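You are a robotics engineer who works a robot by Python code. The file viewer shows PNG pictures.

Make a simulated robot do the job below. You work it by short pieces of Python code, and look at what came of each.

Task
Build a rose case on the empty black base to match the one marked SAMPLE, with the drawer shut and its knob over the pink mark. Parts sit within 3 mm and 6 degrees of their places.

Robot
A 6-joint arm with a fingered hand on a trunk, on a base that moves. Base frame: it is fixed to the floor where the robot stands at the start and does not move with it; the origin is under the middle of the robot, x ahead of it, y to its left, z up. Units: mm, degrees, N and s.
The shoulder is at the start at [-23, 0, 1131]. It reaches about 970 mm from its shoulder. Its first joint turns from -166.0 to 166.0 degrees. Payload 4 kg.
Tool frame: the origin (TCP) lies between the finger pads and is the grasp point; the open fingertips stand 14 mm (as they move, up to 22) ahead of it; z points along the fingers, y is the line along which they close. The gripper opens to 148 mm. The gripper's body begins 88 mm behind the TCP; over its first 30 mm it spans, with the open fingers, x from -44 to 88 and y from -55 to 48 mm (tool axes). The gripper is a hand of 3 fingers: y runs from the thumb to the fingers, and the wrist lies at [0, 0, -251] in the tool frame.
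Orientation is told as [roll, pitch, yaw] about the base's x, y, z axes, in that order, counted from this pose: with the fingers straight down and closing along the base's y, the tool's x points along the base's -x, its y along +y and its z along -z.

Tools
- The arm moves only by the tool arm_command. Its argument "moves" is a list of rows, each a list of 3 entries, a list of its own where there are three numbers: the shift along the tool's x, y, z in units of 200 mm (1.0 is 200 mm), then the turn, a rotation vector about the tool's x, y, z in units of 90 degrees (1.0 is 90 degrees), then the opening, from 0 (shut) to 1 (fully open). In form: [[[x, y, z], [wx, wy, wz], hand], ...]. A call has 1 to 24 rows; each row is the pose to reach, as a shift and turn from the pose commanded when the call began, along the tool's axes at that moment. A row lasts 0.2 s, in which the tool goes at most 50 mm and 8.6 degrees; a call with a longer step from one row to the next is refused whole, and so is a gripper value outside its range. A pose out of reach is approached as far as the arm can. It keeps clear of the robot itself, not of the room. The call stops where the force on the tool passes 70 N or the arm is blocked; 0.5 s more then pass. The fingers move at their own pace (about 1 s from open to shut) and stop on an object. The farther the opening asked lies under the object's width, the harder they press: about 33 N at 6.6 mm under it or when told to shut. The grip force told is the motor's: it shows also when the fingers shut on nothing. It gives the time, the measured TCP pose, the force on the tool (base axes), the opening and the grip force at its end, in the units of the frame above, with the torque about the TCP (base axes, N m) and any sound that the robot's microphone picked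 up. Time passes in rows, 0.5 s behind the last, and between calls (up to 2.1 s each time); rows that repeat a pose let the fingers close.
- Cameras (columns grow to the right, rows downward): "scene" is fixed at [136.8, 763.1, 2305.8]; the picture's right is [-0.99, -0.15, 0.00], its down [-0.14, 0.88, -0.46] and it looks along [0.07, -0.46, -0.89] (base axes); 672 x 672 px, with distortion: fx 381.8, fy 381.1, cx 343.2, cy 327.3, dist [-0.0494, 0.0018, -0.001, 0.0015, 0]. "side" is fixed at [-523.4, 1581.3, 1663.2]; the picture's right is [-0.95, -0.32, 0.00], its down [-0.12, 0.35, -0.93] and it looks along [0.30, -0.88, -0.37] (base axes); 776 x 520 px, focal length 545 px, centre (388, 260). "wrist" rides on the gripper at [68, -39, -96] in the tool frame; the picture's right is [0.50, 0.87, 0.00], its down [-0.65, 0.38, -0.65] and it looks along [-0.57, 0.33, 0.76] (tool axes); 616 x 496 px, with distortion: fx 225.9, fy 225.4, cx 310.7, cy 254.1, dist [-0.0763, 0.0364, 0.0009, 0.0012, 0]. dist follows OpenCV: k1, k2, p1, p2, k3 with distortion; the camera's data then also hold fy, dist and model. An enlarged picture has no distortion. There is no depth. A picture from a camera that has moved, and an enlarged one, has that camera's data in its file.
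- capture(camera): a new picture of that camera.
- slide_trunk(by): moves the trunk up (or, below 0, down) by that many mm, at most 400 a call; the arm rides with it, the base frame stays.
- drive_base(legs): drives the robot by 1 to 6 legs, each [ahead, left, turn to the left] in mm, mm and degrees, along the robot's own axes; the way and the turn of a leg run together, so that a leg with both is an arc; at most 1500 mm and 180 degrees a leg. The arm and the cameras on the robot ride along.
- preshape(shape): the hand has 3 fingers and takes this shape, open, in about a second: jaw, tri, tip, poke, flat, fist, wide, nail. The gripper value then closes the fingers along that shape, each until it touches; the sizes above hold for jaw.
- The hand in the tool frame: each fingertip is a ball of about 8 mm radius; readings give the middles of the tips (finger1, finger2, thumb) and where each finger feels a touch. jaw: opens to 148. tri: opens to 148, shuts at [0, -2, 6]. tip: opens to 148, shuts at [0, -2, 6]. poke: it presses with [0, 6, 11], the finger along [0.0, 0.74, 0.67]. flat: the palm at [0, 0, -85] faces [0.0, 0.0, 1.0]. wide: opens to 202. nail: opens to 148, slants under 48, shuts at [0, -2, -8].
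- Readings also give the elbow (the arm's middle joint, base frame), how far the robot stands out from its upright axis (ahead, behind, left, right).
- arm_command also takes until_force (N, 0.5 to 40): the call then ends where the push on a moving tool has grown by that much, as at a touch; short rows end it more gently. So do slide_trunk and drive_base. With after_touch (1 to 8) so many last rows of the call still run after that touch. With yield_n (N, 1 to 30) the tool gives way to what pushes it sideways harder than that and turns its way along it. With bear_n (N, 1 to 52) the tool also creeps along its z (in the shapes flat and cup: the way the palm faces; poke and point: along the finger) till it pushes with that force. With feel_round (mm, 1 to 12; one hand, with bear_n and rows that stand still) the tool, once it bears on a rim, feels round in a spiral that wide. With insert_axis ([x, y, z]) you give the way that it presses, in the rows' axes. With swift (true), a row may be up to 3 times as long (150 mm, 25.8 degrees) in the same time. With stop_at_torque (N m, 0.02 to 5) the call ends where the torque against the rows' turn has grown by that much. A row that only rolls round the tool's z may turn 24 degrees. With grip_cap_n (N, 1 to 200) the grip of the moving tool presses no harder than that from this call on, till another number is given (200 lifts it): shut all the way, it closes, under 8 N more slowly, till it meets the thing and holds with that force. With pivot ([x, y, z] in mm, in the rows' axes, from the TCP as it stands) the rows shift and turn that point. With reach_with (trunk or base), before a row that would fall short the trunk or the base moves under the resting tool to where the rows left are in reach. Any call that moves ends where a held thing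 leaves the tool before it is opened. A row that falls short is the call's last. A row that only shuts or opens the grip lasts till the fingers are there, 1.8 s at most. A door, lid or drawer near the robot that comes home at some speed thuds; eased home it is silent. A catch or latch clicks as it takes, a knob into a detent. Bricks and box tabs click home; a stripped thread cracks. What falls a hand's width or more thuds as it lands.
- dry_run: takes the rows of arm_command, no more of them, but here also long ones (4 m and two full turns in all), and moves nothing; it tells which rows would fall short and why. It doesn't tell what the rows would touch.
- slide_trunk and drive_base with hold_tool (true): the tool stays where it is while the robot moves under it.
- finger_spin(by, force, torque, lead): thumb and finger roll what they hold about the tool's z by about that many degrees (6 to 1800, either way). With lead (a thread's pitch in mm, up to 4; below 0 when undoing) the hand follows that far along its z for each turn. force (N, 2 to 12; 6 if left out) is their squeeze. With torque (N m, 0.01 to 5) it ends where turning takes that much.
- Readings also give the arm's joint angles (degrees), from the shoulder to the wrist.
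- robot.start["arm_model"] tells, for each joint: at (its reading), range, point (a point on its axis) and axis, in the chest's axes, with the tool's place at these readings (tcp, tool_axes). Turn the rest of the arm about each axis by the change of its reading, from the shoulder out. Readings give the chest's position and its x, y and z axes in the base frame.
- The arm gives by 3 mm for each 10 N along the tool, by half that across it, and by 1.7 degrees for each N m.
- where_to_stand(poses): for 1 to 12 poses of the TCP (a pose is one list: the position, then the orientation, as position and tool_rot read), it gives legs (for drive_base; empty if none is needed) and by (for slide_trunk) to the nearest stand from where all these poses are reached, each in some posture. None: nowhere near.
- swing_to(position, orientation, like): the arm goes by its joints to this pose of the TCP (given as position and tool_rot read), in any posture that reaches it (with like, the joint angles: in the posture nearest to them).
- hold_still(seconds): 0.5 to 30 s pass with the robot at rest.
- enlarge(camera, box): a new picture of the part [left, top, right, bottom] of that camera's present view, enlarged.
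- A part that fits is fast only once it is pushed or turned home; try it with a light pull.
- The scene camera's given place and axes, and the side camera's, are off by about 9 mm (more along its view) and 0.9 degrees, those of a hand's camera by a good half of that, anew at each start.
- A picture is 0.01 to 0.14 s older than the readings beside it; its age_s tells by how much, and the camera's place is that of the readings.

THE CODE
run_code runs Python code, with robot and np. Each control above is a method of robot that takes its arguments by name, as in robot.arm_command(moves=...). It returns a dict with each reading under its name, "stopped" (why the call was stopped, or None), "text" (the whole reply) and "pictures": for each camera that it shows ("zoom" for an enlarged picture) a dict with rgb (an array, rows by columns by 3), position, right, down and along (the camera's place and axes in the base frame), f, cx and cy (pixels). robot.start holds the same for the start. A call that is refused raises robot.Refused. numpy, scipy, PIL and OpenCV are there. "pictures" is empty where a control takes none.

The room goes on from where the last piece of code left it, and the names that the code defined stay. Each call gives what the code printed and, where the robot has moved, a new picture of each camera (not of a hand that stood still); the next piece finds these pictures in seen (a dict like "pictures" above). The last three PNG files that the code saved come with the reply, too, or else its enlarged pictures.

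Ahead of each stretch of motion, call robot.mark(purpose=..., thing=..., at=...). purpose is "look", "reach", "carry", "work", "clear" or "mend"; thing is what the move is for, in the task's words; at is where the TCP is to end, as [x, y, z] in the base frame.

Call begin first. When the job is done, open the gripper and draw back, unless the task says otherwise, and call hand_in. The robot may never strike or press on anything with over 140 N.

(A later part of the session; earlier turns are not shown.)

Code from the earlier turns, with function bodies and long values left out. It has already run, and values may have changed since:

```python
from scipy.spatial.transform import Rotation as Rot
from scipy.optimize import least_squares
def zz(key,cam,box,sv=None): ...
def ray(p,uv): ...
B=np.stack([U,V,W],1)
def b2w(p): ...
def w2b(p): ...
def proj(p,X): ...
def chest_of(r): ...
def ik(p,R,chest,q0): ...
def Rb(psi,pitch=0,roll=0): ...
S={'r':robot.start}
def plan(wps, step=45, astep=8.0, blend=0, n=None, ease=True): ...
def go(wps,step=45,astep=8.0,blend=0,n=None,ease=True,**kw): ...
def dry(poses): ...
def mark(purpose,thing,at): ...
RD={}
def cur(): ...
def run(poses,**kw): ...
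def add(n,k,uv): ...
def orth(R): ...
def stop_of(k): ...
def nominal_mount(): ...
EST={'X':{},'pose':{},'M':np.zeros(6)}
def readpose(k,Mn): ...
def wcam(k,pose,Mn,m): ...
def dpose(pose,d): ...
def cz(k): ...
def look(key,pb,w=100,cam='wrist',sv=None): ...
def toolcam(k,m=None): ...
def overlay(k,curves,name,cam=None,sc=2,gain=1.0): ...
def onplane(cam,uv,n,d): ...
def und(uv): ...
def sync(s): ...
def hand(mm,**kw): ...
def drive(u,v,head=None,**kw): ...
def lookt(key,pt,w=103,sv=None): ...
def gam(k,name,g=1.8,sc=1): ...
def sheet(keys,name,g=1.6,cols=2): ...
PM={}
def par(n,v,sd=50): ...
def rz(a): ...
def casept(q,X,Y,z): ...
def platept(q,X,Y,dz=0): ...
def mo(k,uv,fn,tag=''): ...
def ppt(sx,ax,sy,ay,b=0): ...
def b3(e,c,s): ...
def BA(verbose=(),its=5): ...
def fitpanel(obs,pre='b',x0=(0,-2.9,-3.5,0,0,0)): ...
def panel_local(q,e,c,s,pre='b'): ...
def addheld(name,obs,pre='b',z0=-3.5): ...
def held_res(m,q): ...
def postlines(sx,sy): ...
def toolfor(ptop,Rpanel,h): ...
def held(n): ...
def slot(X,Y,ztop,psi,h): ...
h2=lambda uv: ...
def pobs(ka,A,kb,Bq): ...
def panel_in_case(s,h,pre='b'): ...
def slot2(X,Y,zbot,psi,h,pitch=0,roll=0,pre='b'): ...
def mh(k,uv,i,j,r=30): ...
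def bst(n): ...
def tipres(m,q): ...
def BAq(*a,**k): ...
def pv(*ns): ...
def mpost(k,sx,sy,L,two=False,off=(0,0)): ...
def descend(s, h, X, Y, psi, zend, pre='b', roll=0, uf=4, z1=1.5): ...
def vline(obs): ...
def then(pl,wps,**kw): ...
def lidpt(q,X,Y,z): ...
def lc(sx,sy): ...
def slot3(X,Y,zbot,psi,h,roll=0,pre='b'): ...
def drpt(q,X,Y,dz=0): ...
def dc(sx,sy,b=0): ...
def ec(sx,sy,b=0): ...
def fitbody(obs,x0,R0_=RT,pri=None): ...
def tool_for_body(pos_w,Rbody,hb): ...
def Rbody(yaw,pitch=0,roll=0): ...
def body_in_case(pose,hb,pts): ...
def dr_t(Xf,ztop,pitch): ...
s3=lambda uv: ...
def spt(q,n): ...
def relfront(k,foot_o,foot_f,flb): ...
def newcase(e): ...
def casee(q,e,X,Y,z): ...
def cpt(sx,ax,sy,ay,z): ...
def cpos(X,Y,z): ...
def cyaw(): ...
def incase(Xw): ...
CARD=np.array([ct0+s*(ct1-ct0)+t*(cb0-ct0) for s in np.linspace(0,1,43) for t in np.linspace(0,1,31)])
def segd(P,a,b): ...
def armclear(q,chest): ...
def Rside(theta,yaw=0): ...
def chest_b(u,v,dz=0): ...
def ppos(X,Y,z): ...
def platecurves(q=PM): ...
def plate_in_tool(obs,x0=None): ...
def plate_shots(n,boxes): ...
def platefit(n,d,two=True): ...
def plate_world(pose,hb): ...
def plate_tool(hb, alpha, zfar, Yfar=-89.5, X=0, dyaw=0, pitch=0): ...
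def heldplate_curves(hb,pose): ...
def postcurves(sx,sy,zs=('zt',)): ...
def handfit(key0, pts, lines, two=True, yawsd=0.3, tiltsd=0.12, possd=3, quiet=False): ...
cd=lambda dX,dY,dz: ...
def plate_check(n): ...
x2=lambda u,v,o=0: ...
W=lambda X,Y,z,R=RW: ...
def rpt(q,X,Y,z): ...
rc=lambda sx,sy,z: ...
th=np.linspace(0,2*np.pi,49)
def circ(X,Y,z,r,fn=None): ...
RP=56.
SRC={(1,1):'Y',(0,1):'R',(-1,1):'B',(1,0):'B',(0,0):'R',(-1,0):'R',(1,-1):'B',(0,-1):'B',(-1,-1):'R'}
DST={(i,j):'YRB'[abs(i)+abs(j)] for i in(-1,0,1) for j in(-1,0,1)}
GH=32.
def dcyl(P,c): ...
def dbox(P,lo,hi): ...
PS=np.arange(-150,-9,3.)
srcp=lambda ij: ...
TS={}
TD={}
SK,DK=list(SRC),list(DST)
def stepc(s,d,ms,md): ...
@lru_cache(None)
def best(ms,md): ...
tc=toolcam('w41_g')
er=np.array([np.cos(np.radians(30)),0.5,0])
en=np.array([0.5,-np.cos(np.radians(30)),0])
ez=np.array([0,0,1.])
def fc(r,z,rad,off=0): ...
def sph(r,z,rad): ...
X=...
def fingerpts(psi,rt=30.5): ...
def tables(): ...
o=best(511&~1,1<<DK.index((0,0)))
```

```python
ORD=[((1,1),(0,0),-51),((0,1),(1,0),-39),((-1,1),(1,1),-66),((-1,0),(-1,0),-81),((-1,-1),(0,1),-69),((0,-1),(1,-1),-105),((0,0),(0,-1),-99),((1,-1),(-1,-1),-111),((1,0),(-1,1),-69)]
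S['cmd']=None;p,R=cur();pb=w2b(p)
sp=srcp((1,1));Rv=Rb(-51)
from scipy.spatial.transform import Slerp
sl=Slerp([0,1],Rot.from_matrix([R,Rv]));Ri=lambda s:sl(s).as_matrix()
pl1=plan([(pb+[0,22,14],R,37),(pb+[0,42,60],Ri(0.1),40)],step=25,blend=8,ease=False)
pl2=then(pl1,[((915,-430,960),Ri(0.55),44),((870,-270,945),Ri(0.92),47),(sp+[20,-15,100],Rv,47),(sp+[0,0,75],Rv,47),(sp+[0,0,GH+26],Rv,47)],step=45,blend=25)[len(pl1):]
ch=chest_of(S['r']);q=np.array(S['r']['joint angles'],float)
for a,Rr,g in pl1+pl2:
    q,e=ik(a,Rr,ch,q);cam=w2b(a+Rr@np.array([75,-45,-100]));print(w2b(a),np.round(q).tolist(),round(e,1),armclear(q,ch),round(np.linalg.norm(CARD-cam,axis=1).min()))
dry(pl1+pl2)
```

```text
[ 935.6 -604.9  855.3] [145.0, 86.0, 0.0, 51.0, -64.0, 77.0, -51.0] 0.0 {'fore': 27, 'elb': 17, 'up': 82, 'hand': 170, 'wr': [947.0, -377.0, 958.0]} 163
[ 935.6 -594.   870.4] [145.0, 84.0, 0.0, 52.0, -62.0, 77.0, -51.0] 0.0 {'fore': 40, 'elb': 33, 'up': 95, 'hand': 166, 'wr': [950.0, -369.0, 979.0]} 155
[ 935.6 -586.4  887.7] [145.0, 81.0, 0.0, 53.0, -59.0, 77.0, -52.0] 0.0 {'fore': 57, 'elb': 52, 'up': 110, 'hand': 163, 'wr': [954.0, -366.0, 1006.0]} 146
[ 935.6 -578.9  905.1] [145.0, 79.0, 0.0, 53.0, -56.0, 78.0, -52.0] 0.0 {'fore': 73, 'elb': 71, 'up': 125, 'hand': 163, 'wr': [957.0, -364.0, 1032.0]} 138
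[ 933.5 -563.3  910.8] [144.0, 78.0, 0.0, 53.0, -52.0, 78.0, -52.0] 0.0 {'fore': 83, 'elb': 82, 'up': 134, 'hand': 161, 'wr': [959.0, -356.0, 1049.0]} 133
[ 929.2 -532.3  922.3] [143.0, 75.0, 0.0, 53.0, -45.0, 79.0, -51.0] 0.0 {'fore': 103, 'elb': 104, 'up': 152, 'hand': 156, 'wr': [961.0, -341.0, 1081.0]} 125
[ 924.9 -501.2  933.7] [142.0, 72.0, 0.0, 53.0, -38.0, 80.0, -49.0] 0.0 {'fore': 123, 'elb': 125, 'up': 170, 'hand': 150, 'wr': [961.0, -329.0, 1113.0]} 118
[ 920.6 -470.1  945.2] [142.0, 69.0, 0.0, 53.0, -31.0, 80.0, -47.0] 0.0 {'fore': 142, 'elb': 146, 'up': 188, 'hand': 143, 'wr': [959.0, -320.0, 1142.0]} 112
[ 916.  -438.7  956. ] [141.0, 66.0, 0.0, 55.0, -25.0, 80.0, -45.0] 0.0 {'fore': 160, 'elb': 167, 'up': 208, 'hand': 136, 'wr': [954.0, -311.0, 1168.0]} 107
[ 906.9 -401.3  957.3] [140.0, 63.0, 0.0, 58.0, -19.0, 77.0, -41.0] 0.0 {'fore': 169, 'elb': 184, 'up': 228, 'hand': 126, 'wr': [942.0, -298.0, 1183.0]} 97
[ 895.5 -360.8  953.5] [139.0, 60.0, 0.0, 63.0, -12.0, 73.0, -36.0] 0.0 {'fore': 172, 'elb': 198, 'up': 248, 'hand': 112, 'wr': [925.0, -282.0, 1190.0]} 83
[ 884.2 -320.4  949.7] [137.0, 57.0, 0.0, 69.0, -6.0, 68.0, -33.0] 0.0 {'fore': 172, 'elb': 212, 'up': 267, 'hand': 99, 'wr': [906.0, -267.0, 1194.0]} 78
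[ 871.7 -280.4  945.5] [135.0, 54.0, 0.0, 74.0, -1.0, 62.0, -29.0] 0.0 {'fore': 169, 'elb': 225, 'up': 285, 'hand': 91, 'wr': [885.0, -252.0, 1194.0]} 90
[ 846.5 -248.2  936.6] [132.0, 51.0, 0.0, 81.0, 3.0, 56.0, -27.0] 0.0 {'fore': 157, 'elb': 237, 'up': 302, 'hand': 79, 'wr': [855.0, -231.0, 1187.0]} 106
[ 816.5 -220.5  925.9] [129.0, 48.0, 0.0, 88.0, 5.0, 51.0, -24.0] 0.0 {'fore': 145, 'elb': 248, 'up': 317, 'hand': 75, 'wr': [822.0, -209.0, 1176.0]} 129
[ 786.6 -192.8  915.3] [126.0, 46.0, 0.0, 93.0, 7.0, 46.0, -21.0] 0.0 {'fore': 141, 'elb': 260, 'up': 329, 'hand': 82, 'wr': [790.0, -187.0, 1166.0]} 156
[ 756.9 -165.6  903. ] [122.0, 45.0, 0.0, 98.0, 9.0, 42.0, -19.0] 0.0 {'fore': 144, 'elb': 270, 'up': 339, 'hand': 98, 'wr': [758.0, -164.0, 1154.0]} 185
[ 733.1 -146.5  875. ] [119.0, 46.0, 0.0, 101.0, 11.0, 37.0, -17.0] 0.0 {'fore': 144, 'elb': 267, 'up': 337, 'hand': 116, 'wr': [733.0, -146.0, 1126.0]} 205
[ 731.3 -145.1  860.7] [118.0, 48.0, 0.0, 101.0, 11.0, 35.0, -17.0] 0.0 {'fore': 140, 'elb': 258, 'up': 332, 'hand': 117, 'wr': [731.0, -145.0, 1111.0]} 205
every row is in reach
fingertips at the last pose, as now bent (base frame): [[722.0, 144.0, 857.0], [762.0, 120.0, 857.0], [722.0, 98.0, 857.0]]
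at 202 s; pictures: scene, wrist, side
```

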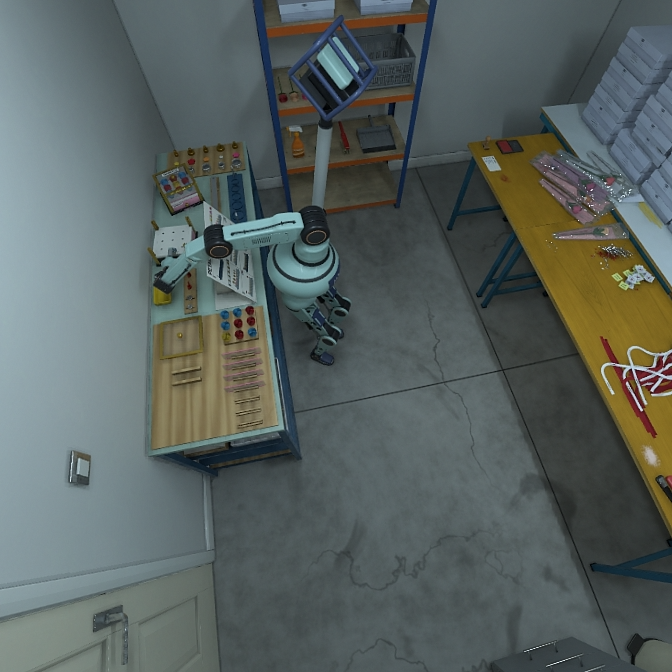

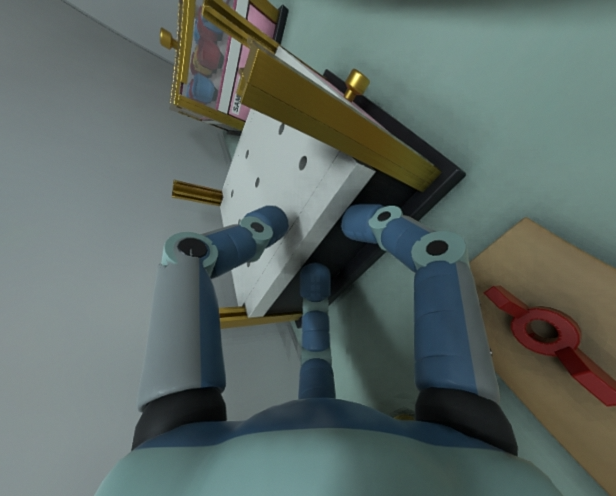

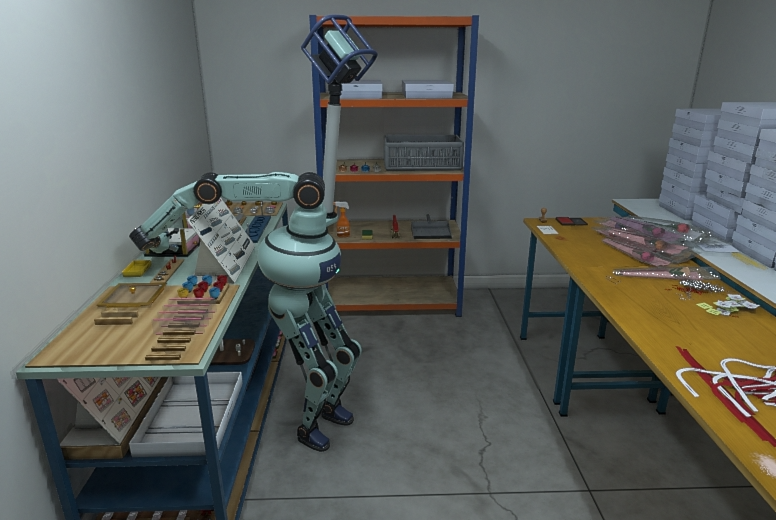

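```python
mark('clear','white plate',w2b(pl1[-1][0]));r=run(pl1)
mark('reach','yellow rose',sp+[0,0,GH]);r=run(pl2);print(r['fingertips'])
def rosecurves(c,zs=((32,18.5),(20,17.5),(10,13.5))):
    return [np.array([b2w(c+[r*np.cos(t),r*np.sin(t),z]) for t in th]) for z,r in zs]+[b2w(c+[0,0,zs[0][0]])]
look('w42_r',sp+[0,0,20]);overlay('w42_r',rosecurves(sp),'a.png',gain=1.4)
look('w42_s',srcp((0,0))+[0,0,20],w=240);gam('w42_s','b.png',1.4,2)
```

```text
t 203.1 stop None | bench [ 934.4 -579.3  905.1] rpy [-59.3, -2.4, -7.3] | F [ 0.6 -0.1 -0.3] T [0.04, -0.01, -0.04] | grip 38.5 0.1 | q [145.0, 78.6, 0.0, 53.5, -55.9, 77.5, -52.3]
    {"joints allow a turn about the tool's z of": [220.0, -120.0], 'stops so far': 1}
   meas-cmd [-1.2 -0.4  0. ] [0.25, 0.18, 0.02]
t 206.5 stop None | bench [ 730.  -142.8  864. ] rpy [0.0, 0.1, -50.7] | F [-0.2  0.2  0.2] T [-0.03, 0.0, -0.04] | grip 45.3 0.1 | q [118.3, 47.3, 0.0, 101.2, 11.3, 35.5, -17.6]
    {"joints allow a turn about the tool's z of": [190.0, -150.0], 'stops so far': 1}
   meas-cmd [-1.3  2.3  3.3] [0.08, 0.06, 0.3]
[[26.7, 15.2, 5.2], [-26.8, 14.9, 6.4], [-0.6, -32.0, 5.6]]
at 206 s; pictures: scene, wrist, side, a.png, b.png
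```

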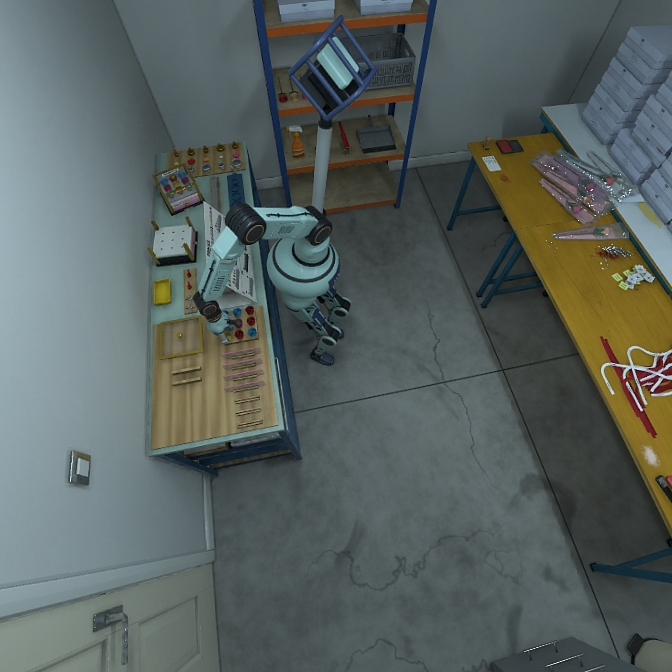

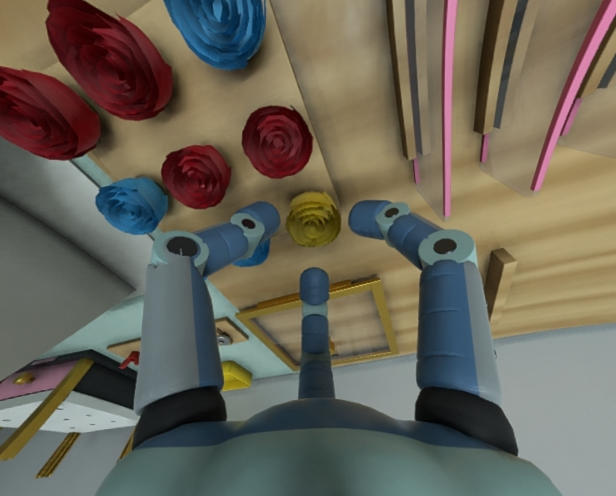

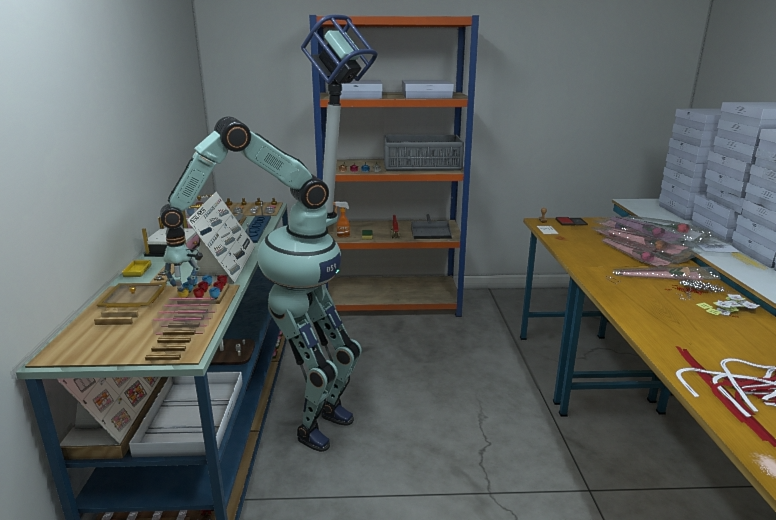

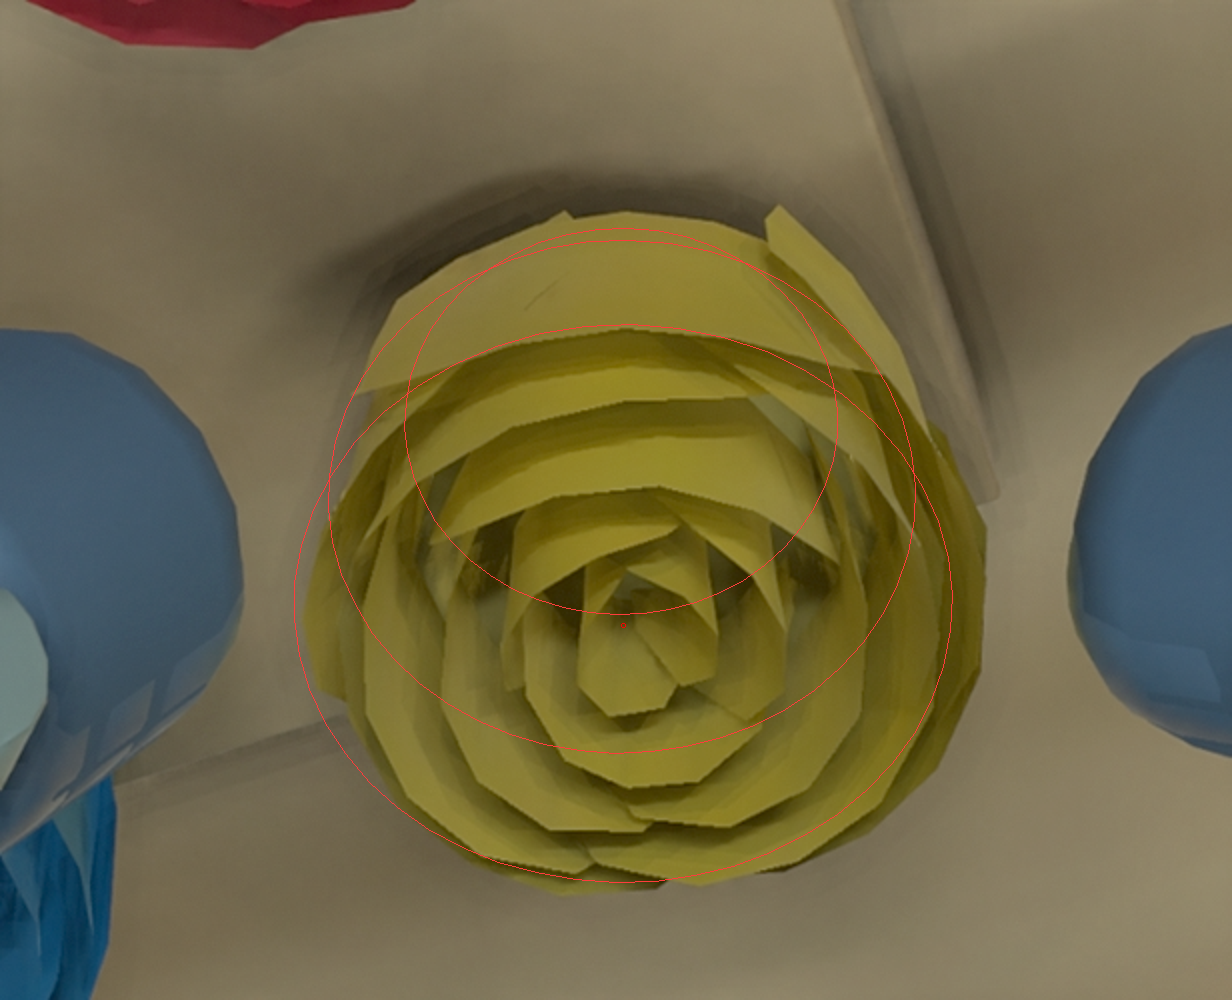

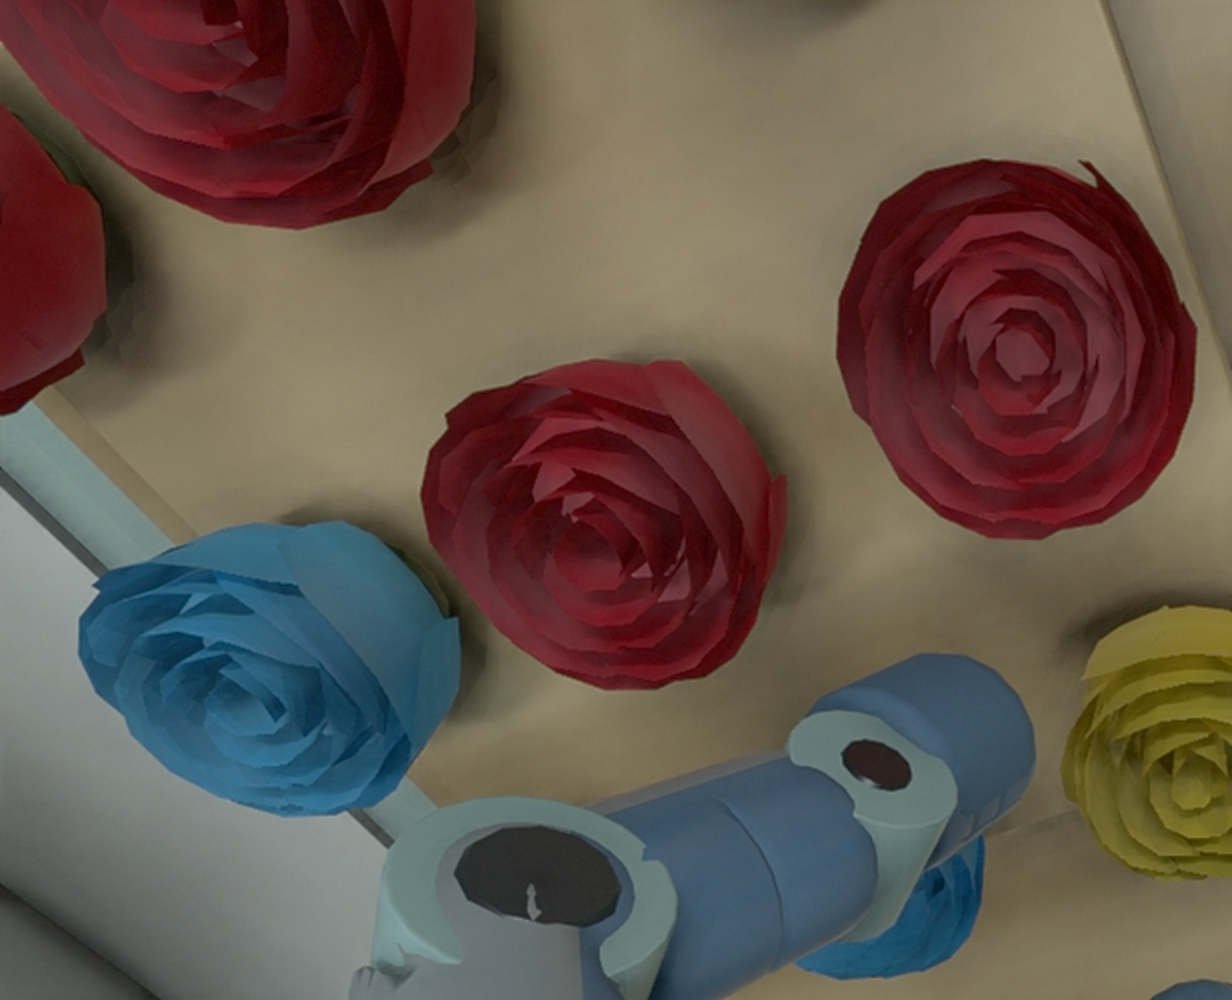

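```python
S['cmd']=readpose('w42_r',EST['Mn'])
g=sp+[0.45,1.2,GH-1]
r=go([(g+[0,0,12],Rv,47),(g,Rv,47)],step=12,until_force=4)
RBOX=[262,195,365,278]
RD['w43_r']=S['r'];zz('w43_r','wrist',RBOX);overlay('w43_r',rosecurves(sp),'a.png',gain=1.4)
if not r['stopped']:
    p,R=cur();r=run([(p,R,0)]*2,grip_cap_n=10);print(r['fingertips'])
    RD['w44_r']=S['r'];zz('w44_r','wrist',RBOX);overlay('w44_r',rosecurves(sp),'b.png',gain=1.4)
```

```text
t 208.1 stop None | bench [ 731.3 -146.8  833.3] rpy [0.0, 0.1, -51.1] | F [-0.  -0.3  0.4] T [-0.01, 0.01, 0.0] | grip 45.3 0.1 | q [118.4, 50.8, 0.0, 100.7, 12.3, 32.6, -18.4]
    {"joints allow a turn about the tool's z of": [190.0, -150.0], 'stops so far': 1}
   meas-cmd [-0.5 -2.9 -0.4] [0.08, 0.06, -0.1]
t 209.4 stop None | bench [ 731.2 -146.8  833.4] rpy [0.0, 0.1, -51.1] | F [ 0.7  1.6 -0.7] T [0.04, 0.0, -0.02] | grip 31.6 9.8 | q [118.4, 50.8, 0.0, 100.7, 12.3, 32.6, -18.4]
    {'mean force': [-0.1, 0.18, 0.31], 'touch': [[14.5, 9.2, 6.5], [-14.6, 7.7, 6.3], [-0.2, -17.8, 5.4]], "joints allow a turn about the tool's z of": [190.0, -150.0], 'stops so far': 1}
   meas-cmd [-0.6 -2.8 -0.3] [0.08, 0.06, -0.1]
[[18.7, 10.8, 6.7], [-19.9, 11.3, 6.2], [0.1, -23.3, 4.9]]
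at 209 s; pictures: scene, wrist, side, a.png, b.png
```

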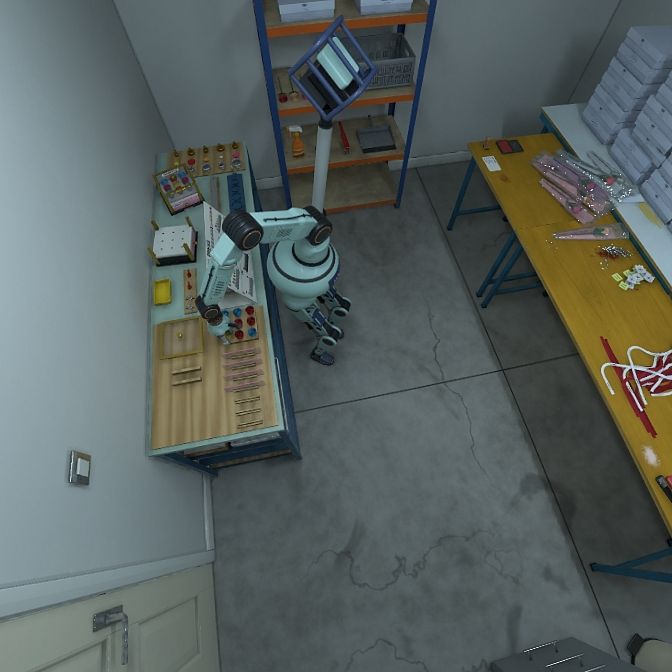

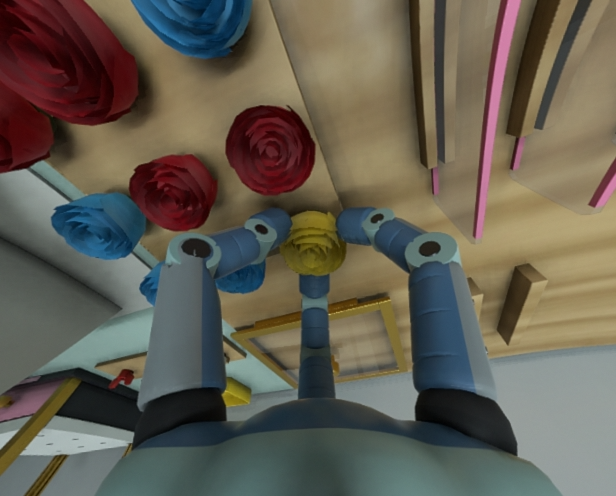

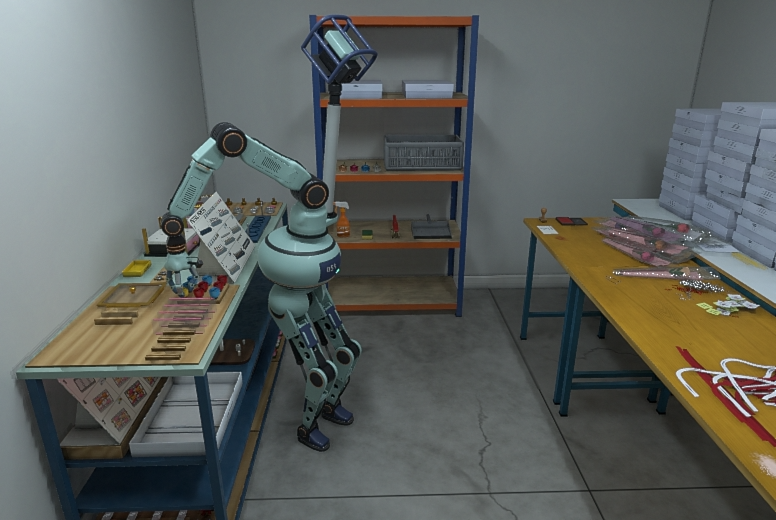

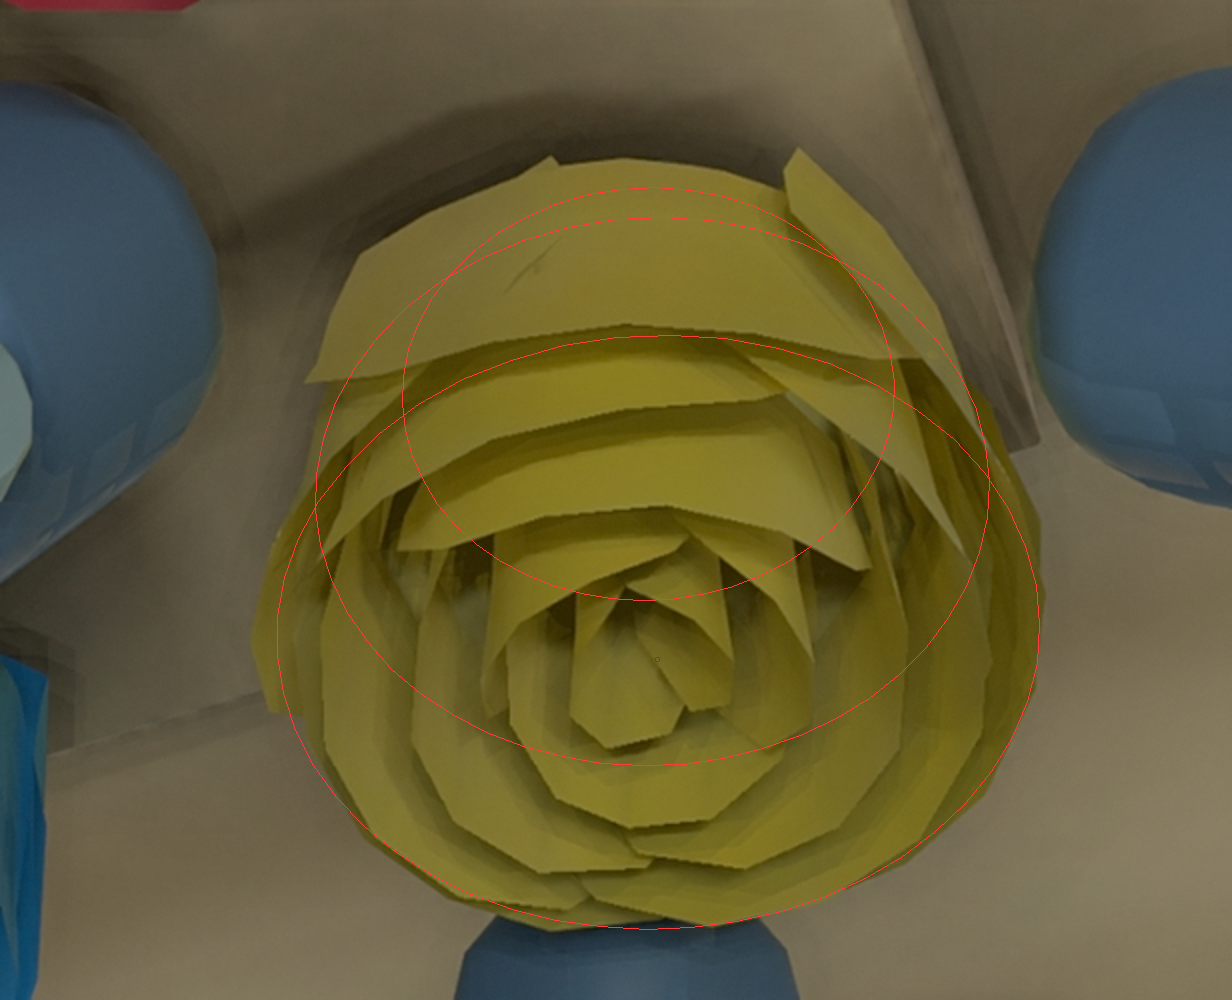

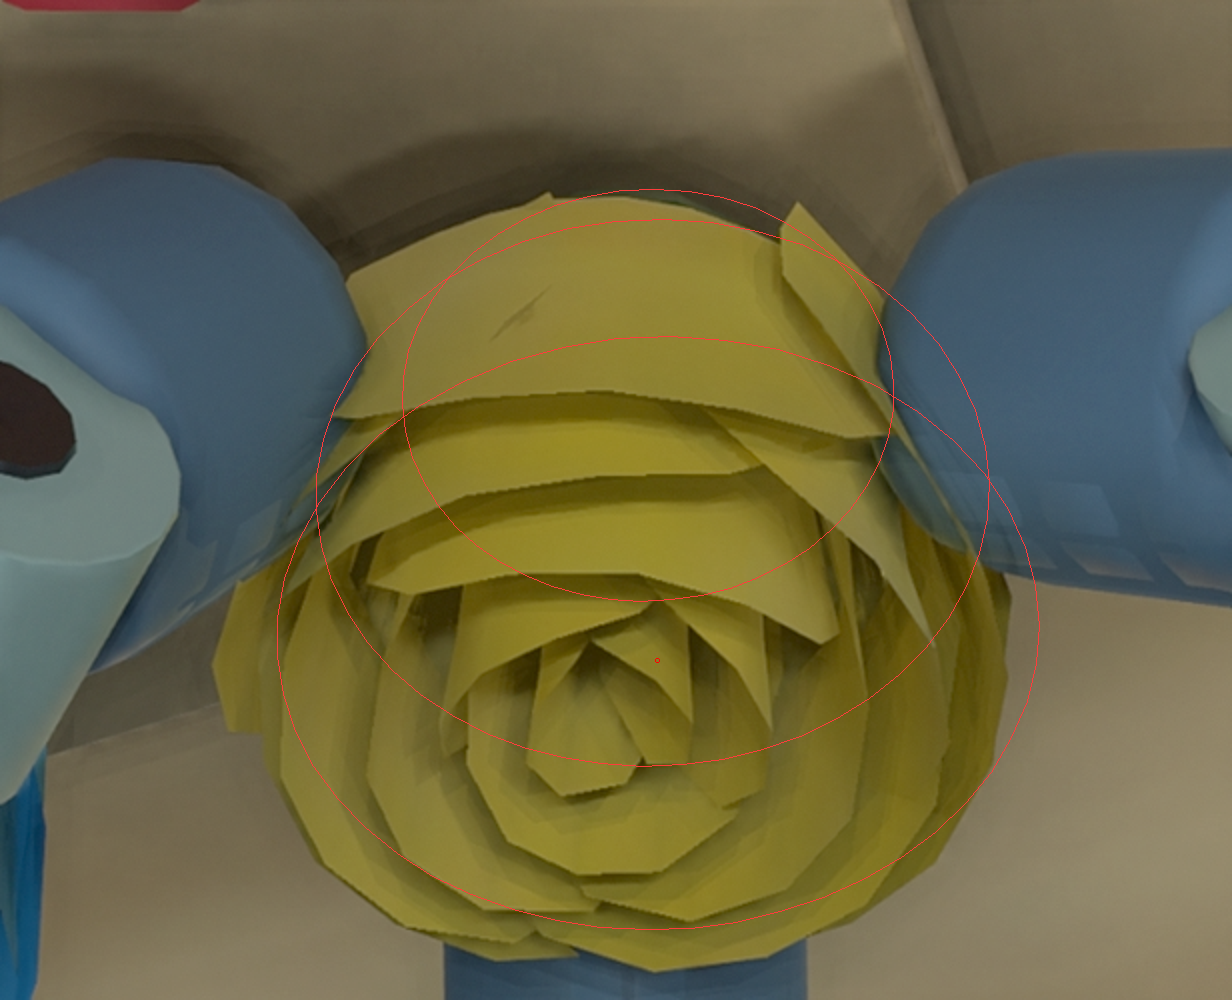

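```python
FE={'F1':[(779,206),(798,148),(797,202)],'F2':[(566,211),(552,156),(550,192)],'F4':[(836,563),(866,569),(826,644)],'F5':[(430,543),(399,550),(368,585)],'F6':[(612,717),(607,748),(565,796)],
    'F7':[(318,692),(270,712),(229,731)],'F8':[(625,562),(623,588),(590,640)],'F10':[(918,545),(968,563),(935,648)],'F11':[(665,884),(665,918),(578,953)],'F12':[(763,723),(782,752),(737,803)],'F13':[(648,831),(652,868),(596,912)]}
# block corner (top) seen in both views ties the two hand poses
def fit2():
    rp=[readpose(k,EST['Mn']) for k in('w42_r','w43_r')];nm=list(FE)
    def f(x):
        cams=[wcam(k,(rp[i][0]+B@x[3*i:3*i+3],rp[i][1]),EST['Mn'],EST['M']) for i,k in enumerate(('w42_r','w43_r'))];r=[x[:6]/0.6]
        for n,a in enumerate(nm):
            for i in(0,1): r.append(proj(cams[i],b2w(sp+x[6+3*n:9+3*n]))[0]-h2(FE[a][i]))
        for i,uv in enumerate([(985,503),(1027,448)]): r.append(proj(cams[i],rc(1,1,'rzt')(PM))[0]-h2(uv))
        return np.concatenate(r)
    s=least_squares(f,np.r_[np.zeros(6),np.tile([0,0,25.],len(nm))]);print(s.x[:6],np.abs(s.fun).max())
    return s.x,rp,nm
x,rp_,nm=fit2();XF=x[6:].reshape(-1,3)
for a,X in zip(nm,XF): print(a,X,round(np.hypot(*X[:2]),1))
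po43=(rp_[1][0]+B@x[3:6],rp_[1][1]);print('hand rel rose seat',w2b(po43[0])-sp)
cam=wcam('w44_r',po43,EST['Mn'],EST['M'])
def f(y):
    Rr=Rot.from_rotvec(np.radians(y[3:])).as_matrix();return np.concatenate([proj(cam,b2w(sp+y[:3]+Rr@X))[0]-h2(FE[a][2]) for a,X in zip(nm,XF)])
s=least_squares(f,np.zeros(6));print('motion',s.x,'sd',np.sqrt(np.diag(np.linalg.inv(s.jac.T@s.jac))),s.fun)
look('d_r44',sp+[0,0,20],w=50,cam='side');gam('d_r44','a.png',1.4,2)
```

```text
[-0.4 -0.4  0.   1.   0.9  0.4] 1.646611168700513
F1 [-11.9  13.8  12.2] 18.3
F2 [-16.2   2.2  12.5] 16.4
F4 [ 1.5 11.7 29.8] 11.8
F5 [-7.9 -9.1 29.5] 12.0
F6 [ 3.3 -2.6 35. ] 4.2
F7 [ -1.5 -19.   30.4] 19.0
F8 [-7.3  2.3 37.3] 7.6
F10 [-1.7 17.  35.8] 17.1
F11 [17.2 -4.7 32.9] 17.8
F12 [ 7.2  5.1 34.5] 8.8
F13 [11.6 -3.5 35. ] 12.1
hand rel rose seat [ 1.  -0.2 31.4]
motion [ 0.4 -1.9  1.   1.1  1.7 -5.7] sd [0.2 0.1 0.2 0.3 0.3 0.2] [-1.7  2.9 -0.5  0.7  2.  -3.5 -0.1 -2.3 -2.6 -1.6 -3.6 -2.6  3.4  3.3  0.5  0.2  9.2  0.8 -2.9  3.2 -3.5 -1.3]
at 209 s; pictures: a.png
```

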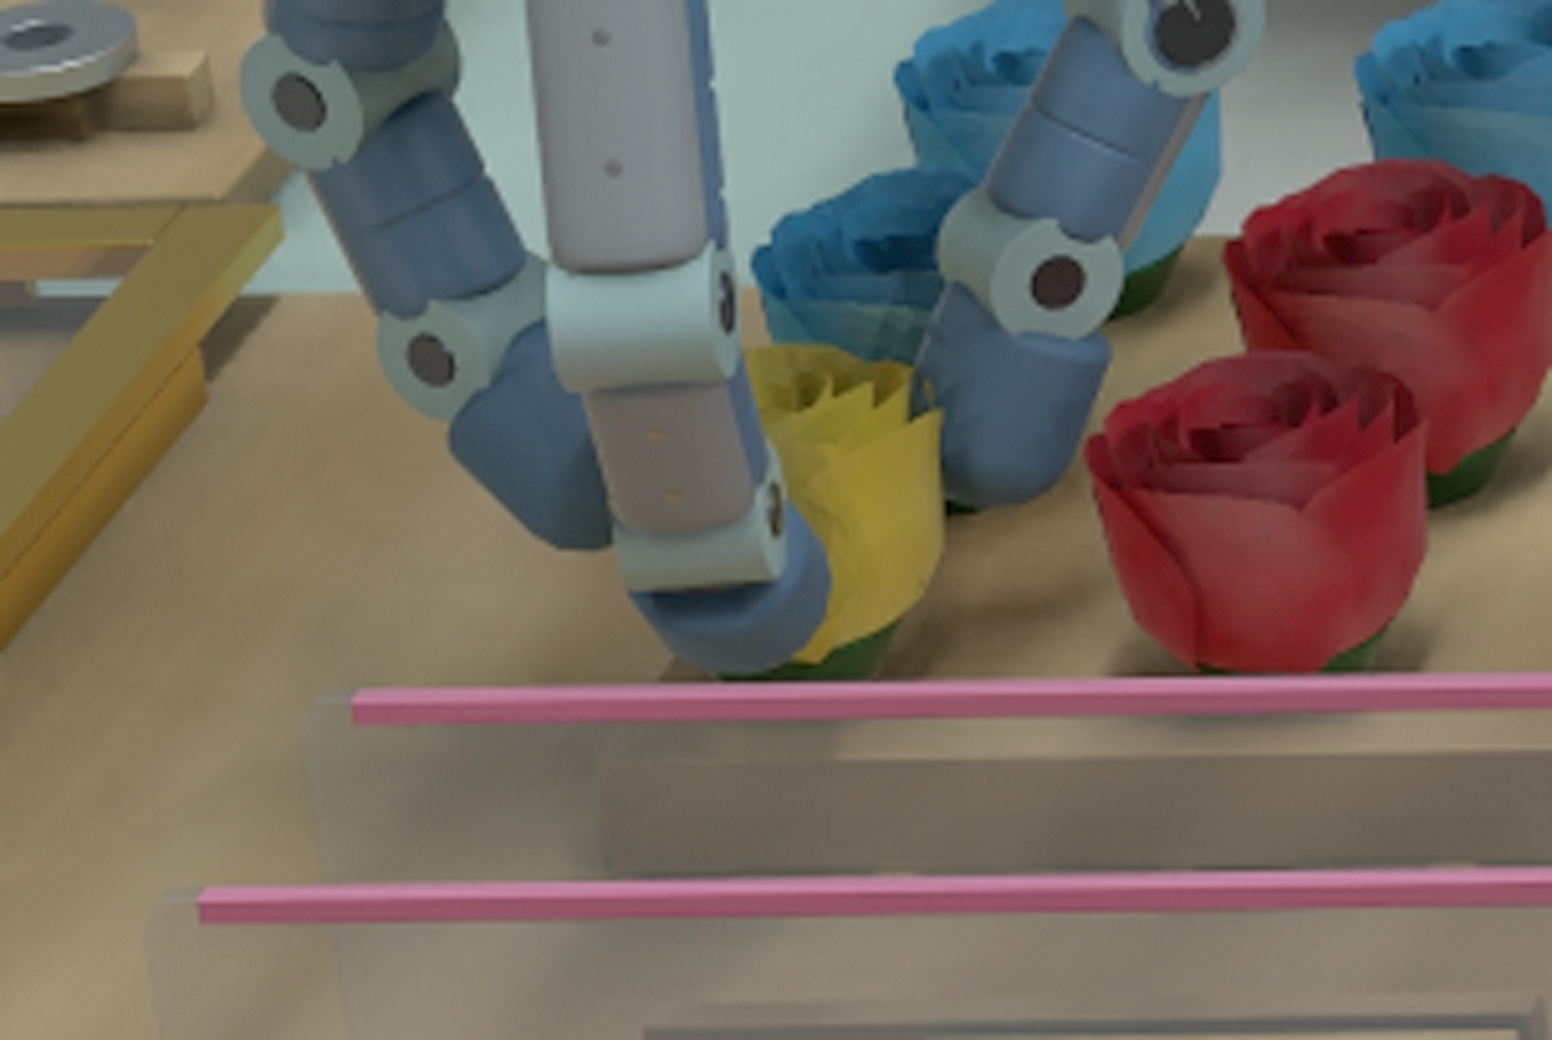

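```python
mark('carry','yellow rose',w2b(cpos(0,0,851+GH)))
p,R=cur();pb=w2b(p)
r=go([(pb+[0,0,14],R,0),(pb+[0,0,70],R,0)],step=20,n=5);print(r['fingertips'])
RD['w45_r']=S['r'];zz('w45_r','wrist',RBOX);gam('w45_r','b.png',1.4,2)
look('d_r45',sp+[0,0,80],w=50,cam='side');gam('d_r45','a.png',1.6,2)
look('w45_h',sp,w=103);gam('w45_h','c.png',1.4,2)
```

```text
t 210.9 stop None | bench [ 731.6 -147.1  902.5] rpy [0.1, 0.1, -51.1] | F [-0.4 -0.1  0.1] T [-0.02, 0.02, 0.06] | grip 31.6 10.5 | q [119.3, 42.8, 0.0, 101.4, 10.3, 39.8, -16.8]
    {'touch': [[15.2, 8.0, 5.4], [-15.4, 8.7, 5.1], [-0.2, -18.0, 5.4]], "joints allow a turn about the tool's z of": [190.0, -150.0], 'stops so far': 1}
   meas-cmd [-0.2 -3.2 -1.2] [0.14, -0.01, -0.1]
[[19.9, 11.0, 5.6], [-19.7, 11.1, 6.3], [-1.1, -23.0, 4.7]]
at 211 s; pictures: scene, wrist, side, b.png, a.png, c.png
```

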